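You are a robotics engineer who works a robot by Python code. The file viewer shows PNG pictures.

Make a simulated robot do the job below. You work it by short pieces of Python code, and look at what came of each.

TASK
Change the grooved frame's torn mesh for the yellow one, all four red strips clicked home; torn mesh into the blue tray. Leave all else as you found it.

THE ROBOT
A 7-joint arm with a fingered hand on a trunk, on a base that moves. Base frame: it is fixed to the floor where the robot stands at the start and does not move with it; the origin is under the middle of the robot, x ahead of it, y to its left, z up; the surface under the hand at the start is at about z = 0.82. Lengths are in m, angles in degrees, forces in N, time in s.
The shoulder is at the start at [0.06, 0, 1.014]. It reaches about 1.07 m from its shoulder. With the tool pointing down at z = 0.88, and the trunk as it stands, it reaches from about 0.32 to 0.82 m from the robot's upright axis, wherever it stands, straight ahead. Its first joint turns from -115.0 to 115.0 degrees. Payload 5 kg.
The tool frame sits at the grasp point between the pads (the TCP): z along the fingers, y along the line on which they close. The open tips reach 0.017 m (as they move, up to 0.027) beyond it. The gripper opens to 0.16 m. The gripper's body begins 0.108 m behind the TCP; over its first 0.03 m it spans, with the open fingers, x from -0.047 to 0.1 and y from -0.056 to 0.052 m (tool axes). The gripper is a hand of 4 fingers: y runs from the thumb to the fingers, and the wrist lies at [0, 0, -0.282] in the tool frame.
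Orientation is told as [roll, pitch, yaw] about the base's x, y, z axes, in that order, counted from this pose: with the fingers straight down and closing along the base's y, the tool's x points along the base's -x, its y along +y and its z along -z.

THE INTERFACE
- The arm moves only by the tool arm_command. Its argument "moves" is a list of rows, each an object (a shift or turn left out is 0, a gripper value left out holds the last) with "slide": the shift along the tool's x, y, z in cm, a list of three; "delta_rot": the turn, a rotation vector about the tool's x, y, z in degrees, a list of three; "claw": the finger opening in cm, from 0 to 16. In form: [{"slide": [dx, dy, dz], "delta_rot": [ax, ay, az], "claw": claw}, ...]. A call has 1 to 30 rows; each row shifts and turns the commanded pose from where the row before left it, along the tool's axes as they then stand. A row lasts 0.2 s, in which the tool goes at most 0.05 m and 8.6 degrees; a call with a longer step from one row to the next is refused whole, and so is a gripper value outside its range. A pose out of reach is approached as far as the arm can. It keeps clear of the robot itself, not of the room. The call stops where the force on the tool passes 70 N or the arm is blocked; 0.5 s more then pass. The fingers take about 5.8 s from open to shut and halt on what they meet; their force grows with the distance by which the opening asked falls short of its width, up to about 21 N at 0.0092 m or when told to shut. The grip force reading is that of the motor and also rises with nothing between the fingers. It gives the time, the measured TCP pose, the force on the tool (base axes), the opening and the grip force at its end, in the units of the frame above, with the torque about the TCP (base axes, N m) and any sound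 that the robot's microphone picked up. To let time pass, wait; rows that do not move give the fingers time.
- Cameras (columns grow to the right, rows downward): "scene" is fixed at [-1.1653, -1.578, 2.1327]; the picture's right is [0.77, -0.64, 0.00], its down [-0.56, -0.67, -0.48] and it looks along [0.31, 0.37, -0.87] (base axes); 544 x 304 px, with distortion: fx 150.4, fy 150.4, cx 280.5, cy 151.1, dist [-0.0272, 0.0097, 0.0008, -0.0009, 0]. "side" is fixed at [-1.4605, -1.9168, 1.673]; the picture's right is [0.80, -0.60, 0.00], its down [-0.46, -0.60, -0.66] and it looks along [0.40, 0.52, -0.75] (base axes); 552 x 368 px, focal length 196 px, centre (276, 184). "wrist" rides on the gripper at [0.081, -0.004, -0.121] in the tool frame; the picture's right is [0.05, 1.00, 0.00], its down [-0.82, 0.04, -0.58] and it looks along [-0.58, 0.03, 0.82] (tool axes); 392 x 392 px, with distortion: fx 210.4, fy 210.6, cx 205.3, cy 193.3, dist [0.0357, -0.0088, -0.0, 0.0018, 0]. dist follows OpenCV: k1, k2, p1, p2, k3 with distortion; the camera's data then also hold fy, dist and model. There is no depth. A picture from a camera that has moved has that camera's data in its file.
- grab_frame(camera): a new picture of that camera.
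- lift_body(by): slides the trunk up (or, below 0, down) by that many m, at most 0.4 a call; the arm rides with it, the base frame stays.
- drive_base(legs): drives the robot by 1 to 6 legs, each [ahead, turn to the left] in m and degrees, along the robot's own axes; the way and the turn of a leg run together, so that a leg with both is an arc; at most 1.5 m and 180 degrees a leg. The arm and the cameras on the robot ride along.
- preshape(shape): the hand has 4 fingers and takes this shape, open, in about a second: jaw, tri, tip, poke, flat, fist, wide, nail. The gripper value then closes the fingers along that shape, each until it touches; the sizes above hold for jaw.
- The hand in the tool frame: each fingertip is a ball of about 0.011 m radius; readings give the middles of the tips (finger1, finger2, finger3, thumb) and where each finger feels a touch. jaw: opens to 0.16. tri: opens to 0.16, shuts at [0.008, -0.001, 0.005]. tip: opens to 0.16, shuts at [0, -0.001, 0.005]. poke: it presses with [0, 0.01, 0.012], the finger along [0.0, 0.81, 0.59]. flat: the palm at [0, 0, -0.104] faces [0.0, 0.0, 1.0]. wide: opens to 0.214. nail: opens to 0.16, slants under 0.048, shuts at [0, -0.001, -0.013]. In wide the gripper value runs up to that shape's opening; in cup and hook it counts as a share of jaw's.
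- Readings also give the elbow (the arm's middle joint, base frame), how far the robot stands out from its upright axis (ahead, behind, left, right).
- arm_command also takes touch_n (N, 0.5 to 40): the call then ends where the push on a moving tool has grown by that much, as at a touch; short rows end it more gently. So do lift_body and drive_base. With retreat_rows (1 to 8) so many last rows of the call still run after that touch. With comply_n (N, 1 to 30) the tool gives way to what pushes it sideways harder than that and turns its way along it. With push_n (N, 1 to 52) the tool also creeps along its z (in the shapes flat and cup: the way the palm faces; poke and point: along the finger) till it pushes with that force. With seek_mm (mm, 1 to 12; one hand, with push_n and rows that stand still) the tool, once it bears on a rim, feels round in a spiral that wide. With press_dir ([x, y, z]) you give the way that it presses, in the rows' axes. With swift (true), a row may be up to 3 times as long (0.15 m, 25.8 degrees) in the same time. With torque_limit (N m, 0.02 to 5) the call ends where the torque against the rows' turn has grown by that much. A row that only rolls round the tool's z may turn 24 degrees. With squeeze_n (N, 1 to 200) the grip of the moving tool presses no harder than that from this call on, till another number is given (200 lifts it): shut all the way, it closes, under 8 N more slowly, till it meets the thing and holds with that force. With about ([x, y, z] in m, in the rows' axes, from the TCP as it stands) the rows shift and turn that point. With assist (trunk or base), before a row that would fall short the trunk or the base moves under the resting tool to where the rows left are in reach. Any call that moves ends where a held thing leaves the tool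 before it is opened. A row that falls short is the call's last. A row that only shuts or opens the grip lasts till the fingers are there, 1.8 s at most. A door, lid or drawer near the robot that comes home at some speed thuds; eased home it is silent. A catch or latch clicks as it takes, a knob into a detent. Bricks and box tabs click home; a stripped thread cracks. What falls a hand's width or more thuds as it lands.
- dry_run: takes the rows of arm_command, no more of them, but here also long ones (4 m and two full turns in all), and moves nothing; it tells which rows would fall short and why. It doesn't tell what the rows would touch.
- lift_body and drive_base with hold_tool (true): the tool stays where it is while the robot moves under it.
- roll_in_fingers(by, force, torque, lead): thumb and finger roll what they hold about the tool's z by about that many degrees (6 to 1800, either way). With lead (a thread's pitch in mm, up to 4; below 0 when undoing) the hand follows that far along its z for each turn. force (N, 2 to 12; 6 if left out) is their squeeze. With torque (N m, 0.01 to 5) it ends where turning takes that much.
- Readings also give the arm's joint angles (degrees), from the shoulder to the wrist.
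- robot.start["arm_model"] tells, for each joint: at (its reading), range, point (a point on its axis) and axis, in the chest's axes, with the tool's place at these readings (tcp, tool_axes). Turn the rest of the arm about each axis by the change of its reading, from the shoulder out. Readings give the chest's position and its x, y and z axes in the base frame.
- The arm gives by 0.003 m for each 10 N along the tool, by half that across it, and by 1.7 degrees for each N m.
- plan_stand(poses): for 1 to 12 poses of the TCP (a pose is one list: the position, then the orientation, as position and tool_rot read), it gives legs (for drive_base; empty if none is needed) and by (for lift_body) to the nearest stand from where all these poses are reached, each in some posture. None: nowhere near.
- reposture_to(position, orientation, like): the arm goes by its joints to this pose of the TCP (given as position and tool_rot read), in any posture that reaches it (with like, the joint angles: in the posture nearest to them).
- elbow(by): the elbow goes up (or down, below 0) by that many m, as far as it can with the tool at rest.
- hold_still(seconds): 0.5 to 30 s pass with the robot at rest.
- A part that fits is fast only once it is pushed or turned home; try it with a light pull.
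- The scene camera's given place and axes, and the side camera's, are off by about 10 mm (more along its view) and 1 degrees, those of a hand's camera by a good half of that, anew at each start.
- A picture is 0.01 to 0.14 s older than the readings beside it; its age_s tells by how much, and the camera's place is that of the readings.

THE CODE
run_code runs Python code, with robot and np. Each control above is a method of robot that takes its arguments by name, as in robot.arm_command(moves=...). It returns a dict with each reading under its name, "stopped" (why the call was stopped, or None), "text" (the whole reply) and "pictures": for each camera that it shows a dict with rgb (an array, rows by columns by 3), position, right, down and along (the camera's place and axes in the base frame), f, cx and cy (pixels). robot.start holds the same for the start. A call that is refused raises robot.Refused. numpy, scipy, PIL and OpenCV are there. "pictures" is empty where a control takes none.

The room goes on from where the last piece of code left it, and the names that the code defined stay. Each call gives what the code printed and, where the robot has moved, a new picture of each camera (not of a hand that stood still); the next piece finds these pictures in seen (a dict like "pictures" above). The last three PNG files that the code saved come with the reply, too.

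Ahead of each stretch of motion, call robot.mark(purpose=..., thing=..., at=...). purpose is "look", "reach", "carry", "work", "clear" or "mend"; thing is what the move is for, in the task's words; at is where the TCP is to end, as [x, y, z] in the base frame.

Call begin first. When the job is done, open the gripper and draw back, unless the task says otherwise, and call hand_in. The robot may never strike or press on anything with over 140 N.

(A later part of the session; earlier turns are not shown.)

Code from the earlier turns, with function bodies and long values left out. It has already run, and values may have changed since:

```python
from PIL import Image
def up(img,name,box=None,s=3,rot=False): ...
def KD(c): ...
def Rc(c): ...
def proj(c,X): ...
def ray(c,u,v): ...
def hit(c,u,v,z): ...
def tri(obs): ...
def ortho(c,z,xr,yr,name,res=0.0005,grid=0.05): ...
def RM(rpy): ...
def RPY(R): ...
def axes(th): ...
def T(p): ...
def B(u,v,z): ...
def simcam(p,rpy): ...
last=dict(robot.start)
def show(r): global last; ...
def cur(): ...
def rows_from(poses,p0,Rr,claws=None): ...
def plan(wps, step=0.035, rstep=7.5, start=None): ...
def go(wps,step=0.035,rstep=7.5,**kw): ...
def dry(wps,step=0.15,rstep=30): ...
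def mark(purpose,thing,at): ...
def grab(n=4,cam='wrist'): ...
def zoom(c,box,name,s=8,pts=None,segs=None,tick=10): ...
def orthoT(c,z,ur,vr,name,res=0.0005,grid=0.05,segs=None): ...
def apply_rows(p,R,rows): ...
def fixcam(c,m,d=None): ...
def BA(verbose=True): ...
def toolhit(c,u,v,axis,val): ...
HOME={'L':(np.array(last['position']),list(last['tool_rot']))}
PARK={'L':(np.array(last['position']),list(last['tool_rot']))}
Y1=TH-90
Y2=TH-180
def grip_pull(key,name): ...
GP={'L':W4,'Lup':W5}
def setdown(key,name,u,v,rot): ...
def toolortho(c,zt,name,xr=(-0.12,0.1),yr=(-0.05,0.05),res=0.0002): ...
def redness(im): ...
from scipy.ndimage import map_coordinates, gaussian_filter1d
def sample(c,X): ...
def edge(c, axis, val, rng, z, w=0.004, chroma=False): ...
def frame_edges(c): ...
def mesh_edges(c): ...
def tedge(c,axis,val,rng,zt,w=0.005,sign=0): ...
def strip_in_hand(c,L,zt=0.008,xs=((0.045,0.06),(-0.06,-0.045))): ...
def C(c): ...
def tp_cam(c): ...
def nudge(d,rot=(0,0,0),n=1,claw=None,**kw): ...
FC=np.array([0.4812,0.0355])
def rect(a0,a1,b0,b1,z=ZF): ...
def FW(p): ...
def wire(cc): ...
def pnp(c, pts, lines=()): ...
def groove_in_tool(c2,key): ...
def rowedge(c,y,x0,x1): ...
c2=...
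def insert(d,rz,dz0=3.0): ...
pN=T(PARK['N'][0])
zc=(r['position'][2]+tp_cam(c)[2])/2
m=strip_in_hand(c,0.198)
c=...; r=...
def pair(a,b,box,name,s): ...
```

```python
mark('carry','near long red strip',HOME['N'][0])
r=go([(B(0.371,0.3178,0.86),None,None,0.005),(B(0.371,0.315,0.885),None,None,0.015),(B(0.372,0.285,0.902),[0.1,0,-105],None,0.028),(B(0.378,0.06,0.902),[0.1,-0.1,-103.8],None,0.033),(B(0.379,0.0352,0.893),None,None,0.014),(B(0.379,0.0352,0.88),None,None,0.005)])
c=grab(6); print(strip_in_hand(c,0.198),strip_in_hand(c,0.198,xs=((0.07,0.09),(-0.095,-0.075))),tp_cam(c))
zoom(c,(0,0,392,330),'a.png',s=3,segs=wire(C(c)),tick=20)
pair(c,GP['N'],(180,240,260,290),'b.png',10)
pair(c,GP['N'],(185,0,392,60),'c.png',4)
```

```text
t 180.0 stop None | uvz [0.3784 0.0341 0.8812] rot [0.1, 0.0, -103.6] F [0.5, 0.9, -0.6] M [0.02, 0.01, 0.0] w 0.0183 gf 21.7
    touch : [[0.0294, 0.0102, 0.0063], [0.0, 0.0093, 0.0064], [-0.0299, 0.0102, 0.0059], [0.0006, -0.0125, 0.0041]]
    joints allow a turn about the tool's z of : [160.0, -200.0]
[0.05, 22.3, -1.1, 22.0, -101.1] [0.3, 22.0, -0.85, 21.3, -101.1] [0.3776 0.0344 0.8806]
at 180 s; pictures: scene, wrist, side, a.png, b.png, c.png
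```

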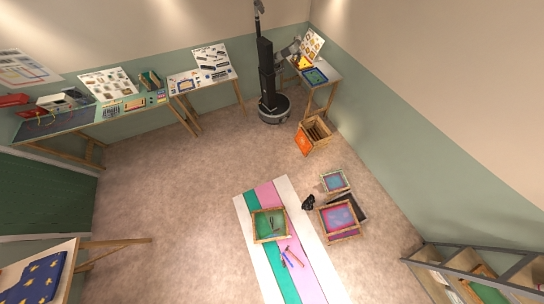

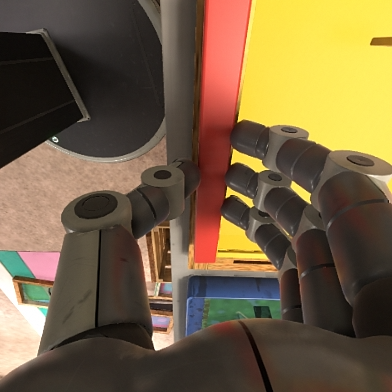

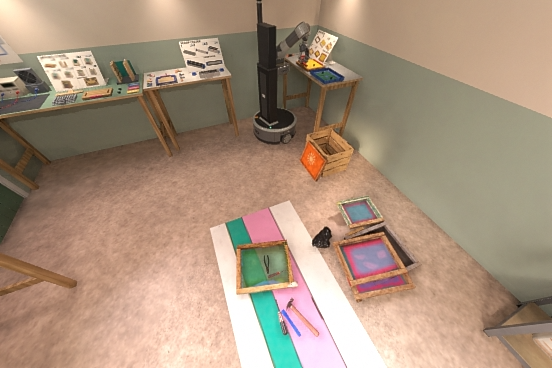

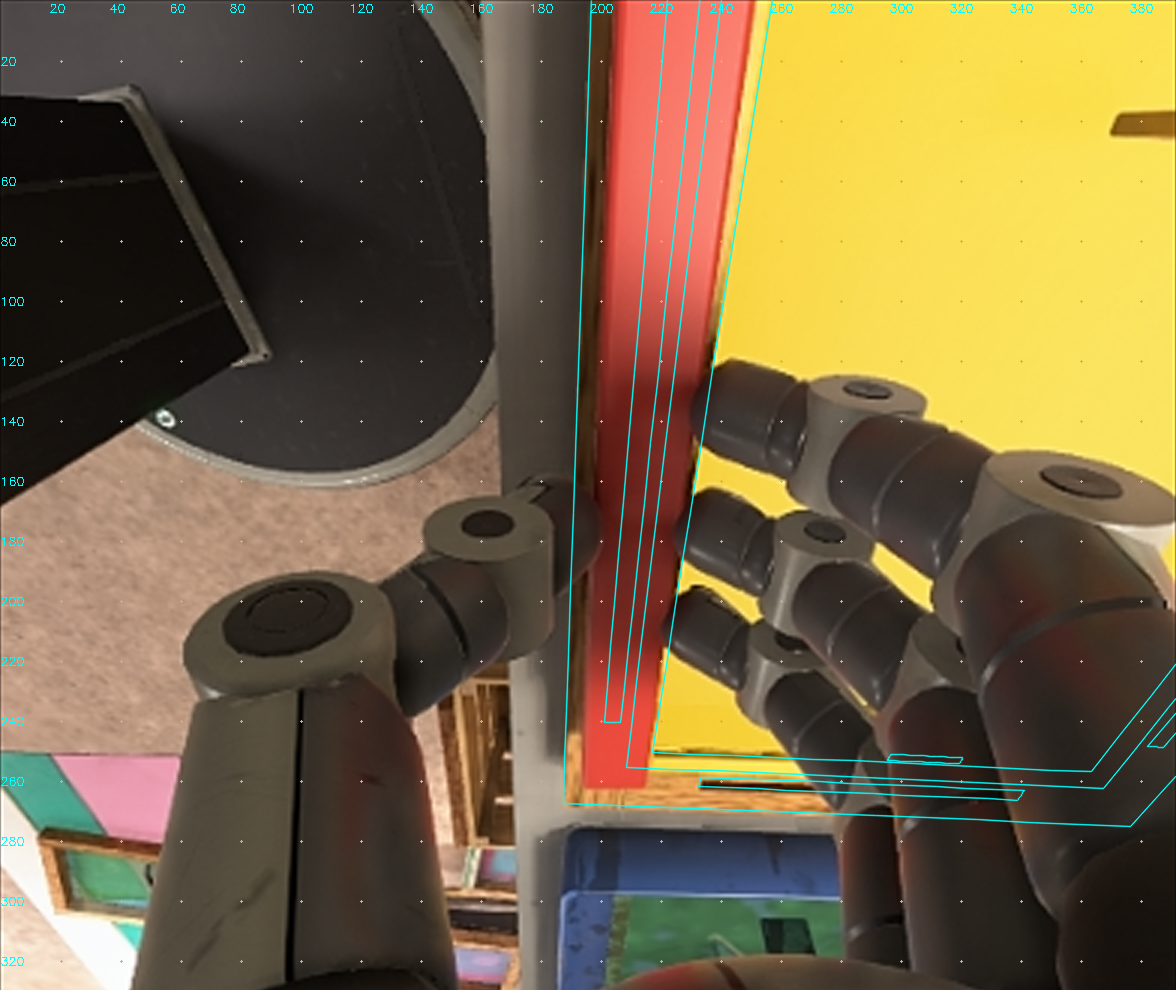

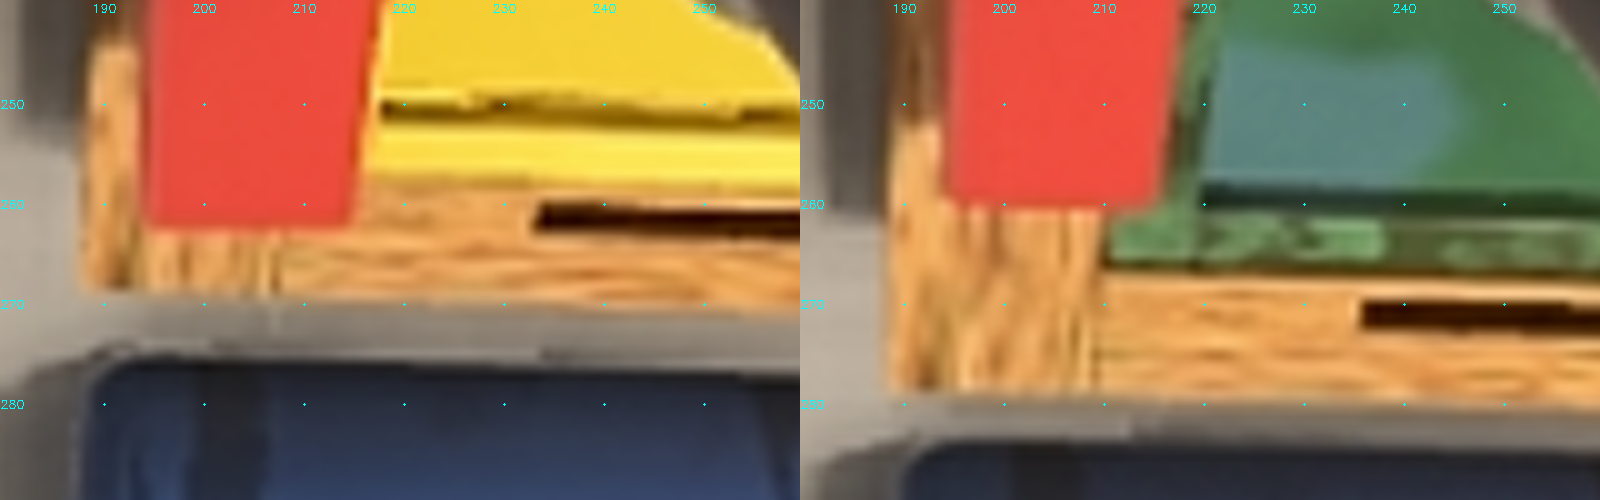

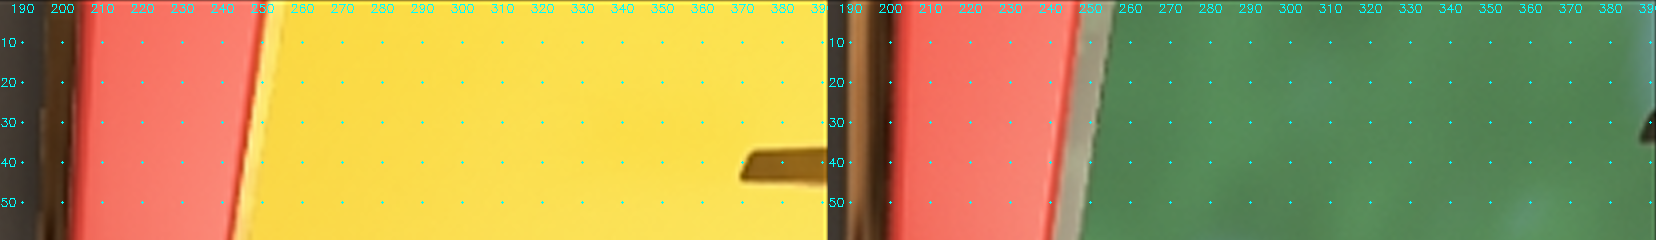

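```python
for z in (0.842,0.843,0.844,0.845): print(z,(T(hit(C(c2),66,16.7,z))[:2]-FC).round(4))
cN=c
def rowedge2(c,y,x0,x1):
    pr=c['rgb'][y-2:y+3,x0:x1].astype(float).mean(0); ch=pr[:,2]
    xs=np.arange(0,len(ch)-1,0.1); g=gaussian_filter1d(np.interp(xs,np.arange(len(ch)),ch),6,order=1); return (x0+xs[np.argmin(g)],y)
OUTN=((-0.119,-0.149),(-0.119,0.149))
ln=[(*OUTN,rowedge2(c,10,190,200)),(*OUTN,rowedge2(c,50,189,199)),(*OUTN,rowedge2(c,100,188,197))]; print(ln)
c3=pnp(c,[((-0.119,-0.149),(187.6,268.8)),((-0.065,-0.132),(233.2,261.3)),((-0.0855,-0.1157),(217.5,251.7)),((-0.012,0.0843,0.8435),(371,41.1))],ln)
groove_in_tool(c3,'N')
g=GP['N']
ln=[(*OUTN,rowedge2(g,10,184,194)),(*OUTN,rowedge2(g,50,184,194)),(*OUTN,rowedge2(g,100,184,194))]; print(ln)
g3=pnp(g,[((-0.119,-0.149),(188.4,278.8)),((-0.065,-0.132),(235.7,271)),((-0.095,-0.125),(209.7,266.6)),((-0.012,0.0835,0.8435),(387.3,35))],ln)
groove_in_tool(g3,'N')
```

```text
0.842 [0.0094 0.0845]
0.843 [0.0099 0.0844]
0.844 [0.0104 0.0844]
0.845 [0.0109 0.0844]
[((-0.119, -0.149), (-0.119, 0.149), (np.float64(196.7), 10)), ((-0.119, -0.149), (-0.119, 0.149), (np.float64(193.6), 50)), ((-0.119, -0.149), (-0.119, 0.149), (np.float64(193.3), 100))]
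  shift [-0.1  1.8 -1.4] [-0.16  0.11 -0.09] res [-0.4  0.3 -0.5  1.2 -0.5  1.  -1.8 -1.6  1.1 -3.8  0.2]
  groove in tool mm [-0.3  0.9 33.4] slope deg [ 0.91 -0.18] | tcp-groove uvz [-0.9  0.4 33.3]
[((-0.119, -0.149), (-0.119, 0.149), (np.float64(187.7), 10)), ((-0.119, -0.149), (-0.119, 0.149), (np.float64(191.5), 50)), ((-0.119, -0.149), (-0.119, 0.149), (np.float64(187.5), 100))]
  shift [-0.4  0.9 -1.4] [-0.23  0.15 -0.15] res [-1.3  0.6  0.3  1.3 -0.   0.9 -1.9 -1.5 -4.9  6.6 -4.1]
  groove in tool mm [ 1.2 -0.5 18. ] slope deg [-0.15 -0.56] | tcp-groove uvz [ 0.6 -1.  18. ]
at 180 s; pictures: none, as the robot has not moved
```

```python
ln=[(*OUTN,(196.2,10)),(*OUTN,(193.3,100))]
c3=pnp(cN,[((-0.119,-0.149),(187.6,268.8)),((-0.065,-0.132),(233.2,261.3)),((-0.0855,-0.1157),(217.5,251.7)),((-0.012,0.0843,0.8465),(371,41.1))],ln)
gN=groove_in_tool(c3,'N')
g3=pnp(g,[((-0.119,-0.149),(188.4,278.8)),((-0.065,-0.132),(235.7,271)),((-0.095,-0.125),(209.7,266.6)),((-0.012,0.0835,0.8465),(387.3,35))],[(*OUTN,(189.3,10))])
gR=groove_in_tool(g3,'N')
```

```text
shift [-0.2  2.2  0. ] [ 0.05 -0.03 -0.19] res [ 0.3 -0.5 -0.3  0.  -0.2 -0.1  0.4  0.1  0.1  0.2]
  groove in tool mm [-0.8  0.9 34.7] slope deg [0.81 0.05] | tcp-groove uvz [-1.   0.7 34.7]
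  shift [-0.4  1.2  0.1] [ 0.02 -0.02 -0.24] res [-0.7 -0.2  0.3  0.   0.3 -0.2  0.2  0.1  0.2]
  groove in tool mm [ 0.8 -0.6 19.5] slope deg [-0.24 -0.27] | tcp-groove uvz [ 0.6 -0.7 19.5]
at 180 s; pictures: none, as the robot has not moved
```

```python
r=insert((0,1.2),0.3,dz0=5.0)
c=grab(); print(strip_in_hand(c,0.198),tp_cam(c)); pair(c,GP['N'],(180,240,260,290),'b.png',10); pair(c,GP['N'],(185,0,392,60),'c.png',4)
```

```text
t 182.4 stop stopped in row 10: the force on the tool changed by as much as was asked; the commanded pose now lies on the row's line, as far along as the tool got | uvz [0.3801 0.0356 0.8719] rot [0.1, 0.0, -104.1] F [-1.0, 1.0, 0.3] M [0.03, -0.02, 0.04] w 0.0183 gf 21.3
    touch : [[0.0298, 0.0094, 0.0068], [-0.0004, 0.0105, 0.0067], [-0.029, 0.0098, 0.0066], [-0.0006, -0.013, 0.004]]
    joints allow a turn about the tool's z of : [160.0, -200.0]
    stopped in row 10 : the force on the tool changed by as much as was asked; the commanded pose now lies on the row's line, as far along as the tool got
[-0.05, 22.3, -1.2, 22.2, -101.2] [0.3804 0.0358 0.8718]
at 182 s; pictures: scene, wrist, side, b.png, c.png
```

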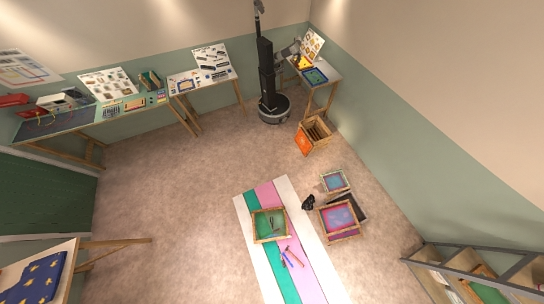

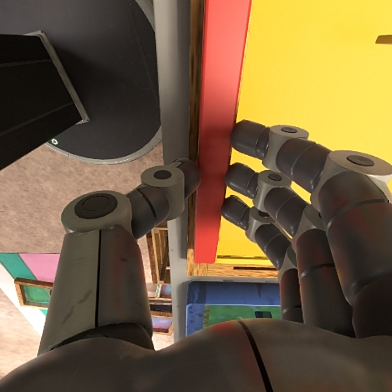

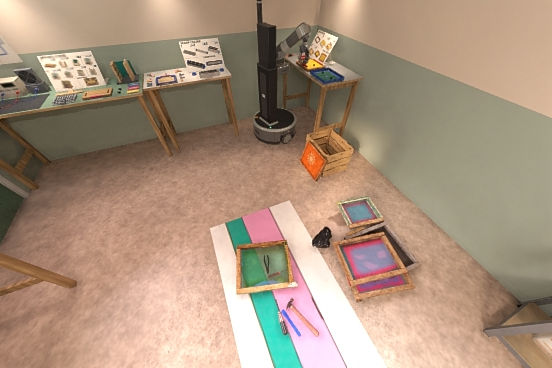

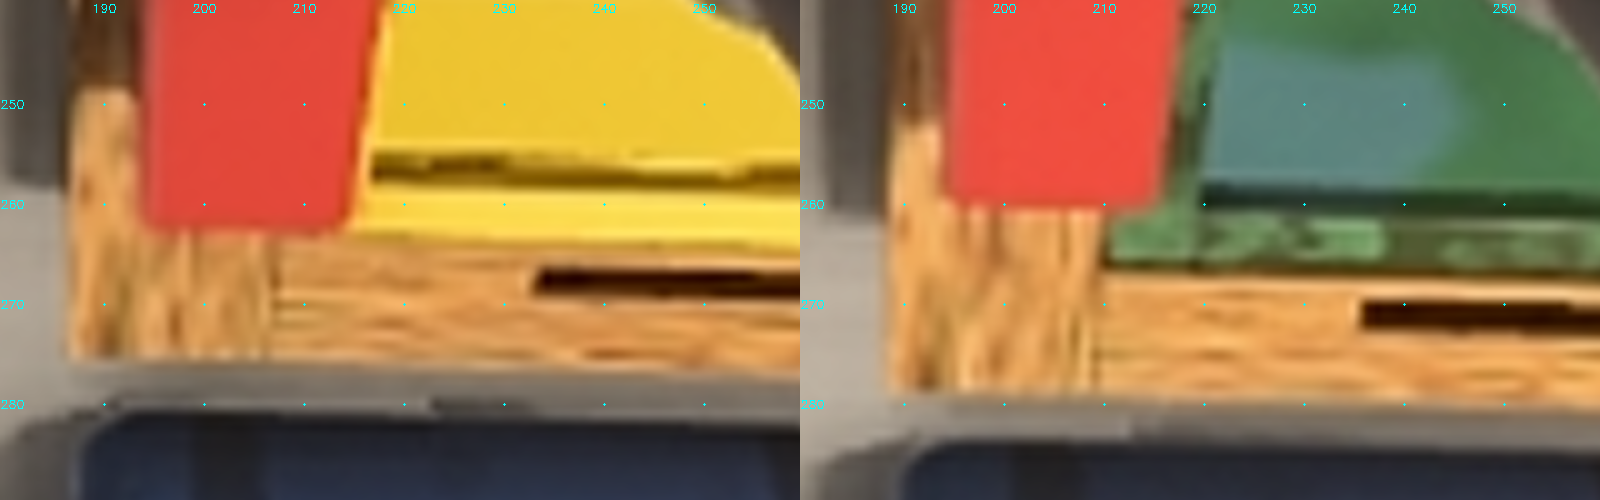

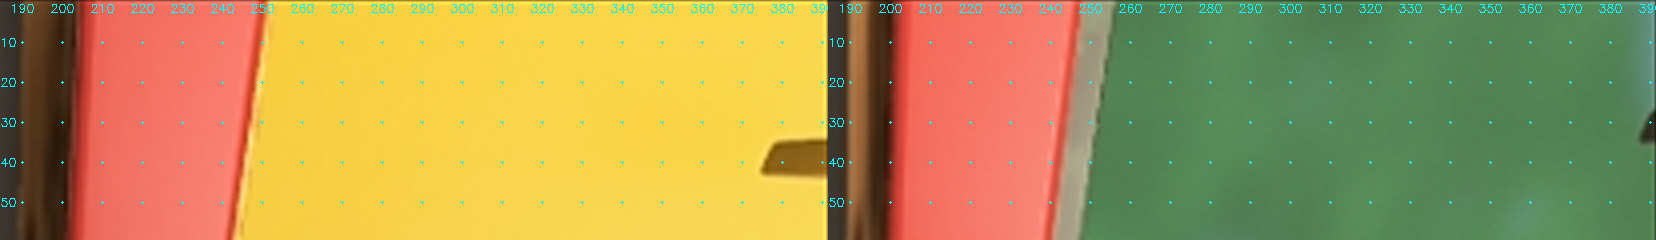

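```python
zoom(c,(180,0,215,110),'a.png',s=9,tick=5)
c4=pnp(c,[((-0.119,-0.149),(186.2,275.4)),((-0.065,-0.132),(233.1,267.6)),((-0.0855,-0.1157),(216.5,257.8)),((-0.012,0.0843,0.8465),(376.4,39))],[(*OUTN,(189.3,10))])
gN=groove_in_tool(c4,'N')
```

```text
shift [0.7 0.8 0.3] [ 0.01 -0.01 -0.21] res [ 0.2 -0.5 -0.6 -0.   0.2  0.6  0.1 -0.1 -0.1]
  groove in tool mm [-0.8 -1.7 25.7] slope deg [0.29 0.01] | tcp-groove uvz [ 1.6  0.8 25.7]
at 182 s; pictures: a.png
```

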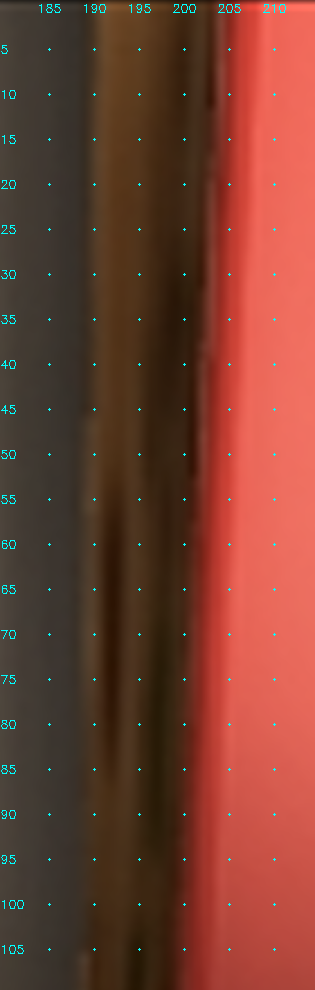

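```python
mark('work','near long red strip',HOME['N'][0])
r=show(robot.arm_command(moves=[{'slide':[0,-0.025,0]}]*3+[{}]*5,push_n=3))
c=grab(); print(strip_in_hand(c,0.198),tp_cam(c)); pair(c,GP['N'],(180,240,260,290),'b.png',10); pair(c,GP['N'],(185,0,392,60),'c.png',4)
```

```text
t 184.3 stop None | uvz [0.3816 0.0347 0.87  ] rot [0.1, 0.0, -104.1] F [-1.6, 0.3, 0.8] M [-0.02, 0.06, 0.02] w 0.0176 gf 20.5
    mean force : [-0.85, 0.52, 2.15]
    touch : [[0.0297, 0.0103, 0.0057], [0.0, 0.0103, 0.0061], [-0.0308, 0.0099, 0.0067], [0.0001, -0.0121, 0.0048]]
    joints allow a turn about the tool's z of : [160.0, -200.0]
[-0.25, 22.3, -1.15, 22.1, -101.0] [0.381  0.0346 0.8708]
at 184 s; pictures: scene, wrist, side, b.png, c.png
```

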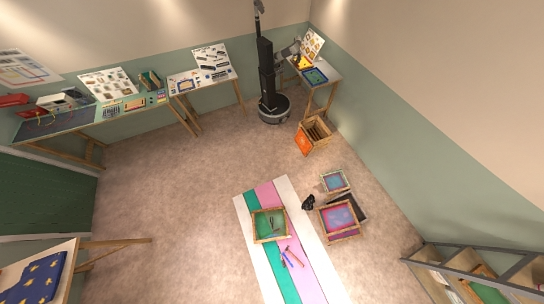

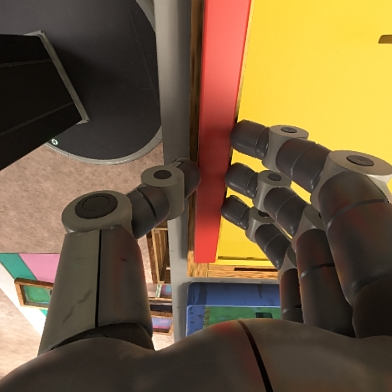

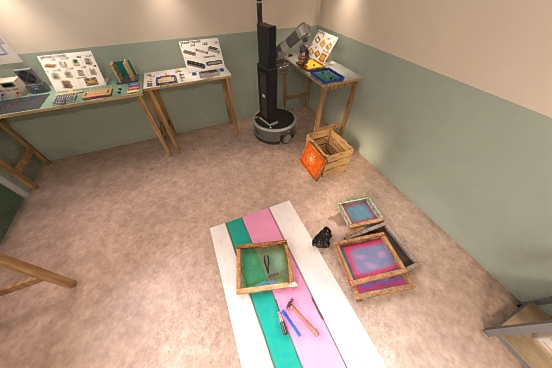

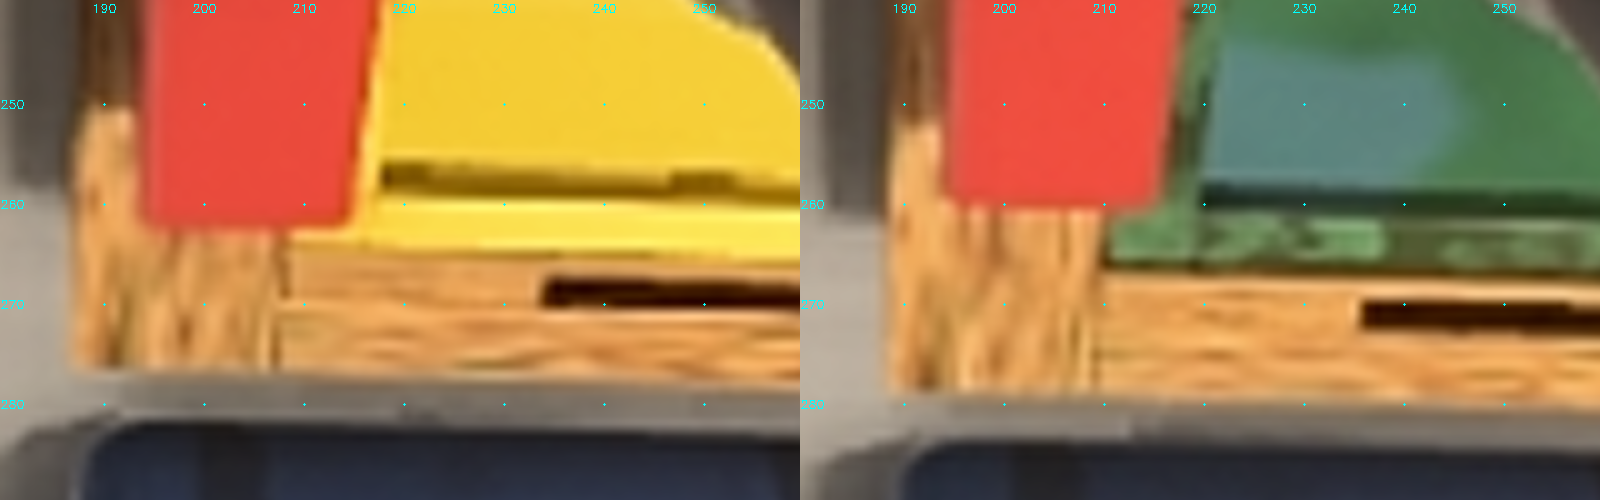

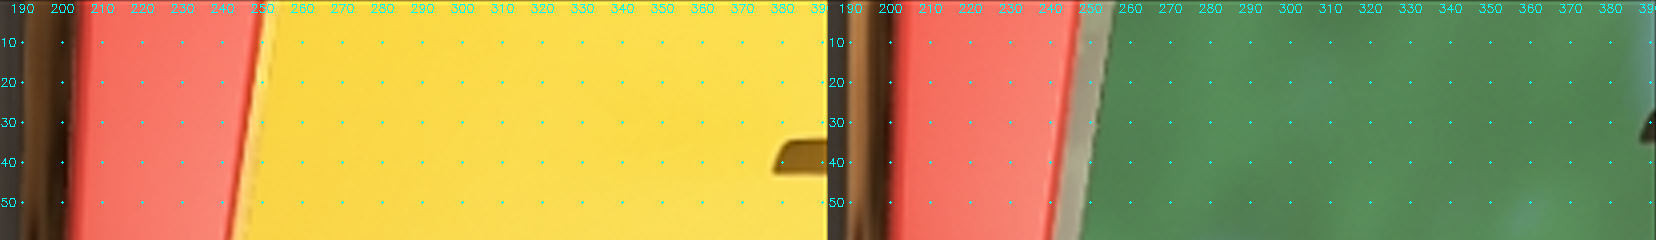

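```python
c4=pnp(c,[((-0.119,-0.149),(186.7,276.4)),((-0.065,-0.132),(233.9,268.7)),((-0.0855,-0.1157),(217.5,258.8)),((-0.012,0.0843,0.8465),(379,38.7))],[(*OUTN,(190.3,10))])
gN=groove_in_tool(c4,'N')
r=show(robot.arm_command(moves=[{'slide':[0,-0.02,0.02]}]*2+[{'slide':[0,0,0.08]}]*10,touch_n=7))
c=grab(); print(strip_in_hand(c,0.198),tp_cam(c)); pair(c,GP['N'],(180,240,260,290),'b.png',10); pair(c,GP['N'],(185,0,392,60),'c.png',4)
```

```text
shift [-1.4  1.6  0.9] [ 0.03 -0.02 -0.27] res [ 0.5 -0.4 -0.5 -0.3 -0.5  0.6  0.2 -0.1  0.1]
  groove in tool mm [-0.8 -1.  24.4] slope deg [0.23 0.03] | tcp-groove uvz [ 1.   0.8 24.4]
t 187.2 stop stopped in row 12: the force on the tool changed by as much as was asked; the commanded pose now lies on the row's line, as far along as the tool got | uvz [0.3792 0.0356 0.8649] rot [0.1, -0.1, -103.9] F [-0.3, 0.5, 0.6] M [-0.11, -0.05, 0.04] w 0.0183 gf 20.7
    touch : [[0.0309, 0.0103, 0.0058], [-0.0005, 0.0098, 0.0079], [-0.0299, 0.0121, 0.0118], [0.0004, -0.0125, 0.0042]]
    joints allow a turn about the tool's z of : [160.0, -200.0]
    heard : snap
    stopped in row 12 : the force on the tool changed by as much as was asked; the commanded pose now lies on the row's line, as far along as the tool got
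[-0.4, 22.2, -1.3, 21.8, -99.7] [0.3791 0.0351 0.8656]
at 187 s; pictures: scene, wrist, side, b.png, c.png
```

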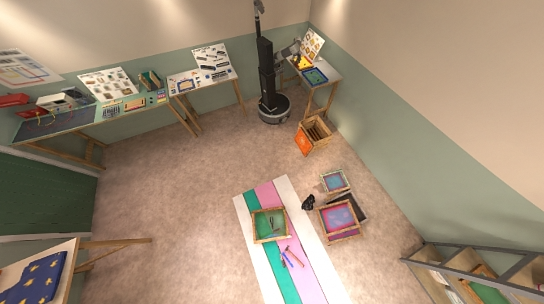

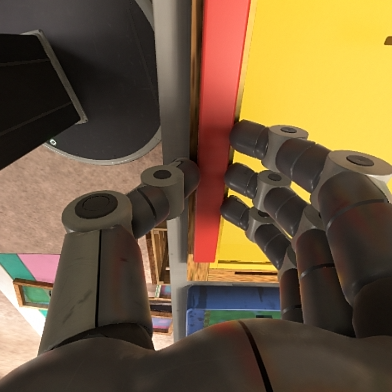

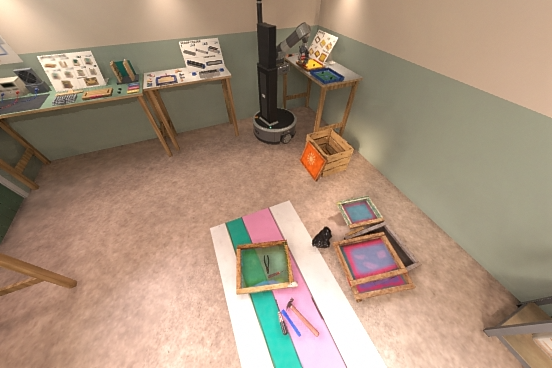

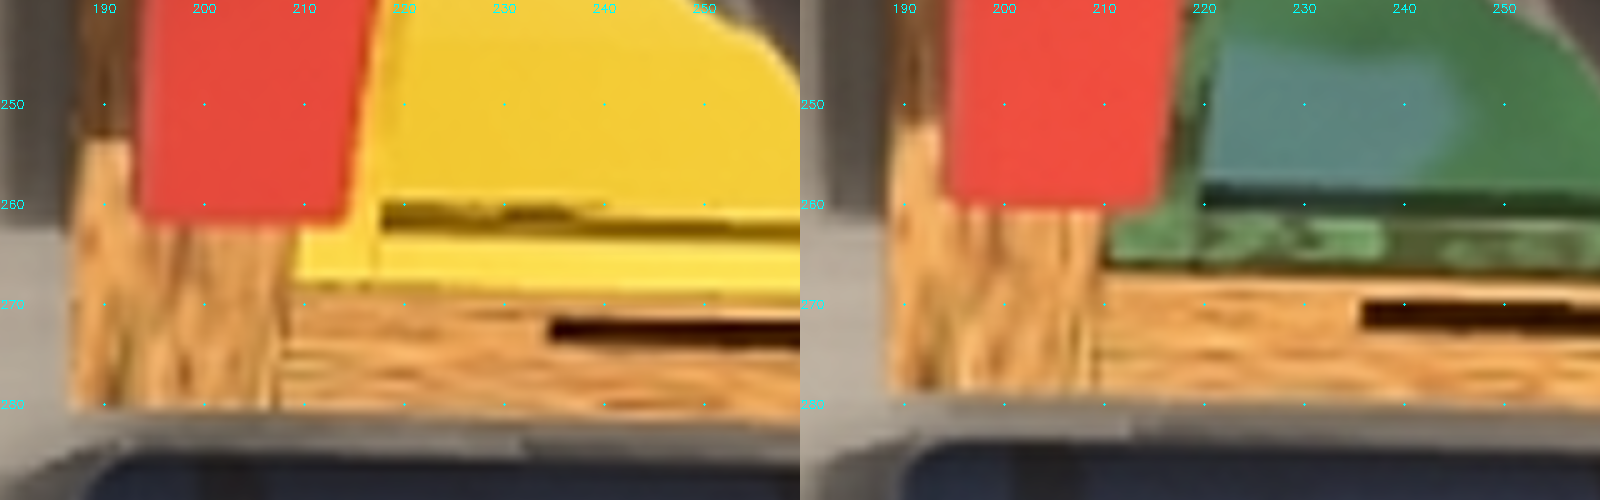

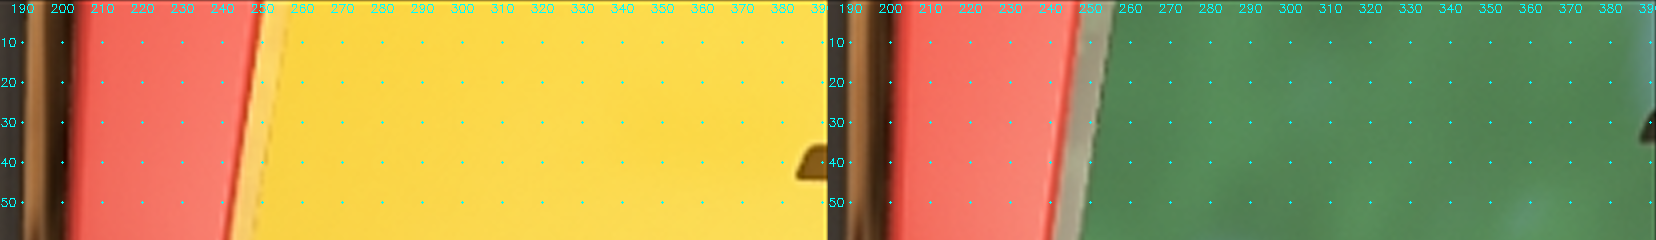

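```python
def pulltest(name):
    mark('work',name,last['position'])
    r=show(robot.arm_command(moves=[{'slide':[0,0,-0.04]}]*3+[{},{},{}]))
    return ('heard' not in r) and r['mean force'][2]<-1.5
def letgo(name):
    mark('clear',name,np.array(last['position'])+[0,0,0.03])
    return show(robot.arm_command(moves=[{'claw':2.8},{'slide':[0,0,-1.2]},{'slide':[0,0,-1.8]}]))
if pulltest('near long red strip'):
    letgo('near long red strip')
    pR=T(PARK['R'][0])
    mark('reach','right short red strip',PARK['R'][0])
    r=go([(B(0.395,0.06,0.91),[0,0,Y1-8],3.1),(B(0.535,0.255,0.905),[0,0,Y2+8]),(B(pR[0]-0.0015,pR[1]-0.001,0.88),[0,0,Y2],None,0.02),(B(pR[0]-0.0015,pR[1]-0.001,0.862),None,None,0.007)])
    c=grab(); zc=(r['position'][2]+tp_cam(c)[2])/2; m=strip_in_hand(c,0.128,zc-0.8373); print(m,tp_cam(c)); zoom(c,(0,0,392,330),'a.png',s=3,tick=20,segs=wire(C(c)))
```

```text
t 188.7 stop None | uvz [0.3791 0.0356 0.8651] rot [0.0, 0.0, -104.0] F [-0.6, 0.1, -5.1] M [-0.07, 0.05, -0.05] w 0.0174 gf 21.6
    mean force : [-0.94, 0.7, -5.93]
    touch : [[0.0297, 0.0093, 0.0058], [0.0004, 0.0095, 0.0063], [-0.0299, 0.0103, 0.01], [-0.0003, -0.0119, 0.005]]
    joints allow a turn about the tool's z of : [160.0, -200.0]
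t 190.7 stop None | uvz [0.3798 0.0359 0.8965] rot [0.2, 0.0, -104.1] F [0.5, -0.6, -1.1] M [0.01, -0.01, 0.04] w 0.0268 gf 0.1
    joints allow a turn about the tool's z of : [160.0, -200.0]
t 194.5 stop None | uvz [0.5474 0.2782 0.8625] rot [0.2, -0.3, 165.7] F [-0.1, 0.2, 0.0] M [-0.02, 0.02, -0.02] w 0.0305 gf 0.1
    joints allow a turn about the tool's z of : [40.0, -300.0]
[0.4, 22.2, -0.5, 21.0, -64.0, 65.2] [0.5479 0.2786 0.8625]
at 195 s; pictures: scene, wrist, side, a.png
```

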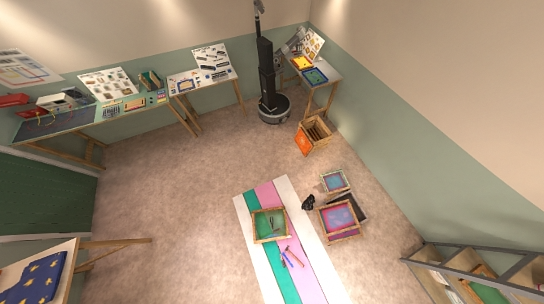

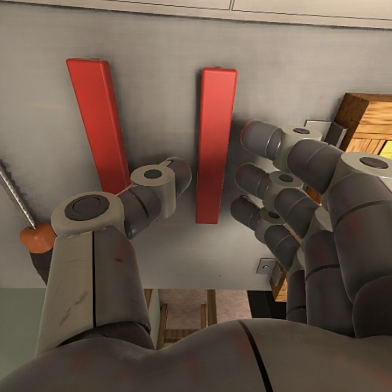

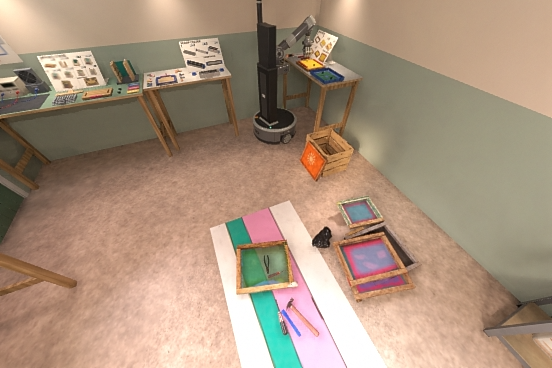

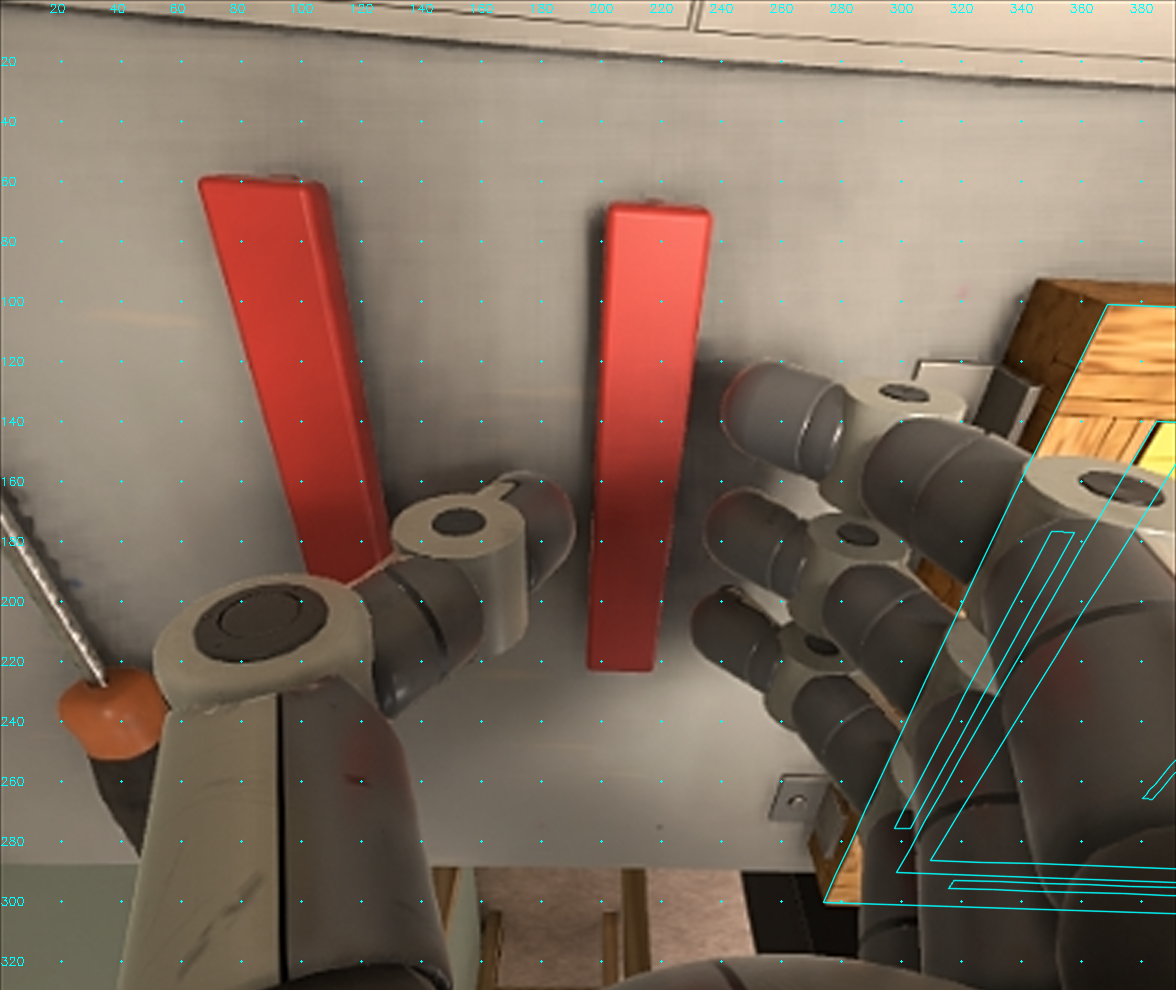

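```python
r=nudge([0,0,16.4],rot=(0,0,0.2),n=4)
c=grab(); m=strip_in_hand(c,0.128); print(m,tp_cam(c))
if abs((m[0]+m[2])/2)<1.3 and abs(m[5]-m[4]-128.7)<1.2:
    r=show(robot.arm_command(moves=[{'claw':0},{}]))
    c=grab(); GP['R2']=c; print(strip_in_hand(c,0.128),tp_cam(c))
pair(c,GP['Rdown'],(160,50,280,250),'a.png',5)
```

```text
t 195.7 stop None | uvz [0.5458 0.277  0.8452] rot [0.3, -0.3, 165.2] F [0.8, -0.5, -0.2] M [0.02, -0.01, 0.0] w 0.0305 gf 0.1
    joints allow a turn about the tool's z of : [40.0, -300.0]
[-1.0, 22.4, -0.85, 20.9, -63.9, 65.3] [0.5474 0.2771 0.8441]
t 197.0 stop None | uvz [0.5458 0.277  0.8451] rot [0.1, -0.2, 165.3] F [0.1, 0.2, 0.5] M [0.03, 0.04, 0.0] w 0.0176 gf 20.9
    mean force : [0.09, -0.03, 0.13]
    touch : [[0.0296, 0.0121, 0.0056], [-0.0003, 0.0115, 0.0056], [-0.0307, 0.0115, 0.0053], [0.0, -0.0118, 0.0045]]
    joints allow a turn about the tool's z of : [40.0, -300.0]
[1.75, 21.9, 0.35, 21.1, -64.1, 65.2] [0.5476 0.2775 0.8439]
at 197 s; pictures: scene, wrist, side, a.png
```

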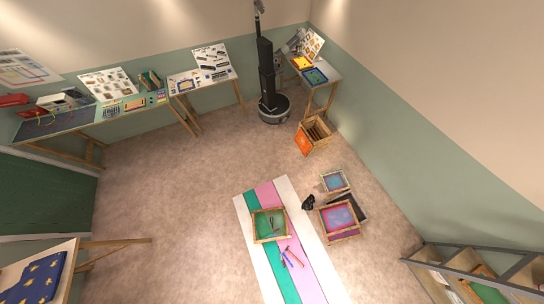

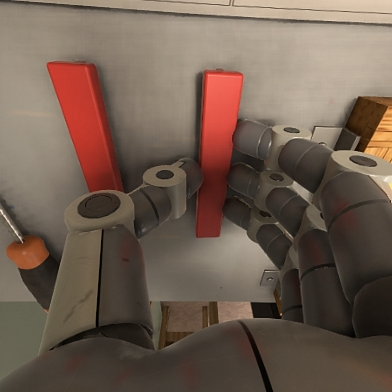

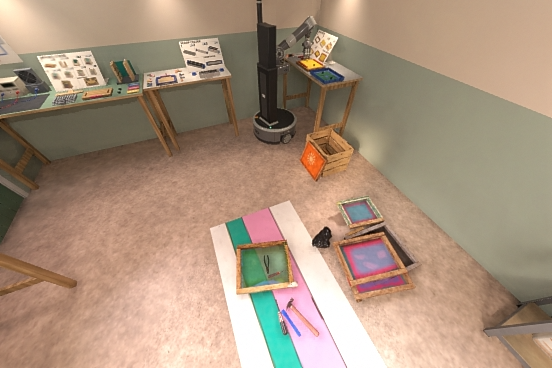

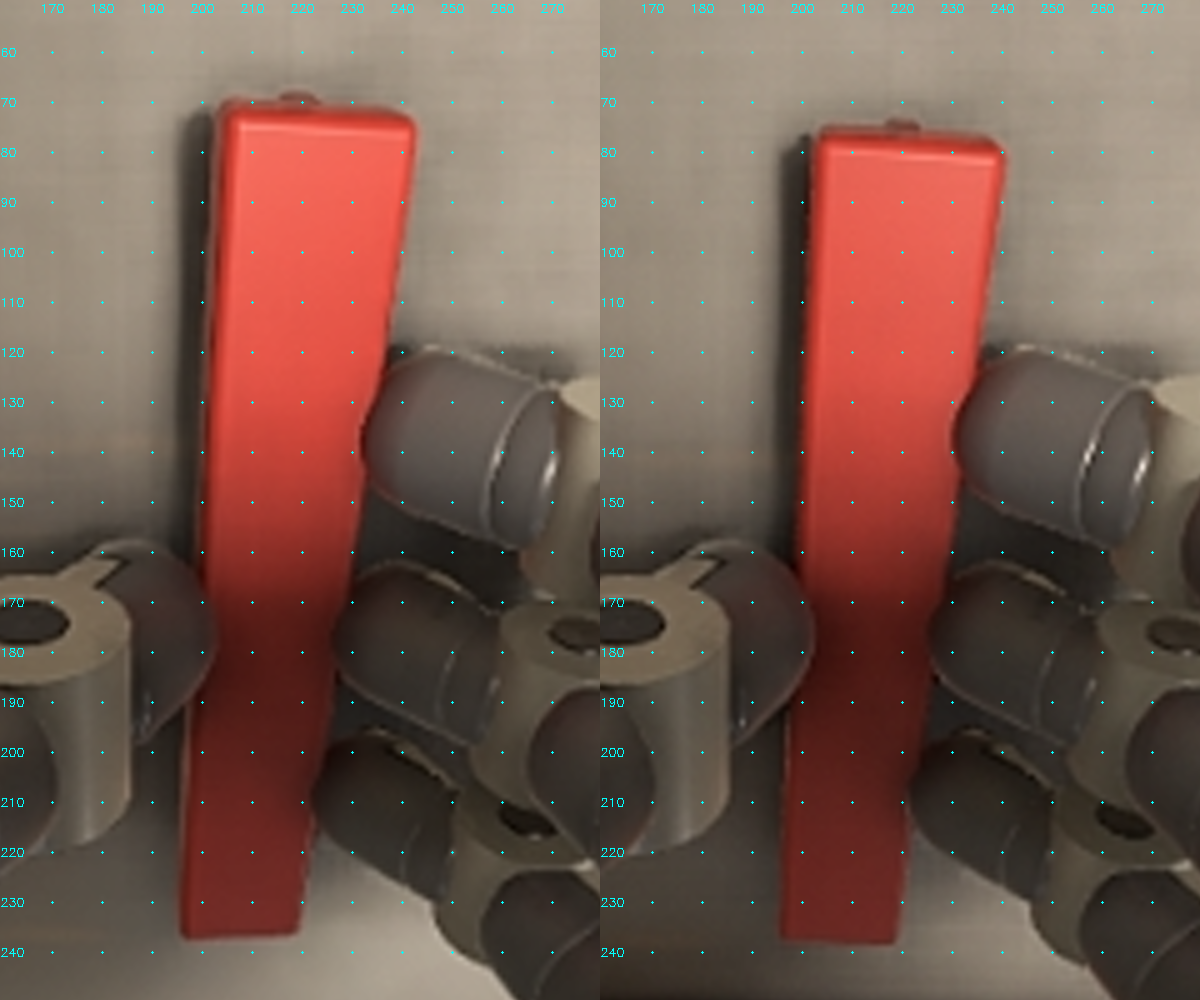

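```python
mark('mend','right short red strip',last['position'])
r=show(robot.arm_command(moves=[{'claw':1.6},{'claw':2.1},{'claw':2.6},{'slide':[0,-0.08,-0.04]},{}]))
c=grab(); m=strip_in_hand(c,0.128); print(m,tp_cam(c)); pair(c,GP['Rrel'],(160,50,280,250),'b.png',5)
if -0.4<(m[0]+m[2])/2<1.4 and abs(m[5]-m[4]-128.7)<1.0:
    r=show(robot.arm_command(moves=[{'claw':0},{}]))
    c=grab(); GP['R2']=c; print(strip_in_hand(c,0.128),tp_cam(c))
    pair(c,GP['Rdown'],(160,50,280,250),'a.png',5)
```

```text
t 198.6 stop None | uvz [0.5471 0.2785 0.8458] rot [0.1, -0.2, 165.3] F [0.1, 0.0, 0.6] M [0.01, 0.03, 0.02] w 0.0238 gf 0.0
    joints allow a turn about the tool's z of : [40.0, -300.0]
[0.9, 22.2, 0.15, 20.9, -63.0, 64.9] [0.5466 0.2778 0.8455]
t 199.8 stop None | uvz [0.5472 0.2784 0.8457] rot [0.1, -0.2, 165.3] F [0.2, -0.8, 0.4] M [-0.01, 0.01, 0.01] w 0.018 gf 20.7
    mean force : [0.03, -0.04, 0.04]
    touch : [[0.03, 0.0121, 0.0054], [-0.0002, 0.0114, 0.0057], [-0.0295, 0.0106, 0.0059], [-0.0004, -0.0119, 0.0039]]
    joints allow a turn about the tool's z of : [40.0, -300.0]
[1.6, 21.8, 0.5, 21.0, -64.1, 64.8] [0.5466 0.2777 0.8454]
at 200 s; pictures: scene, wrist, side, b.png, a.png
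```

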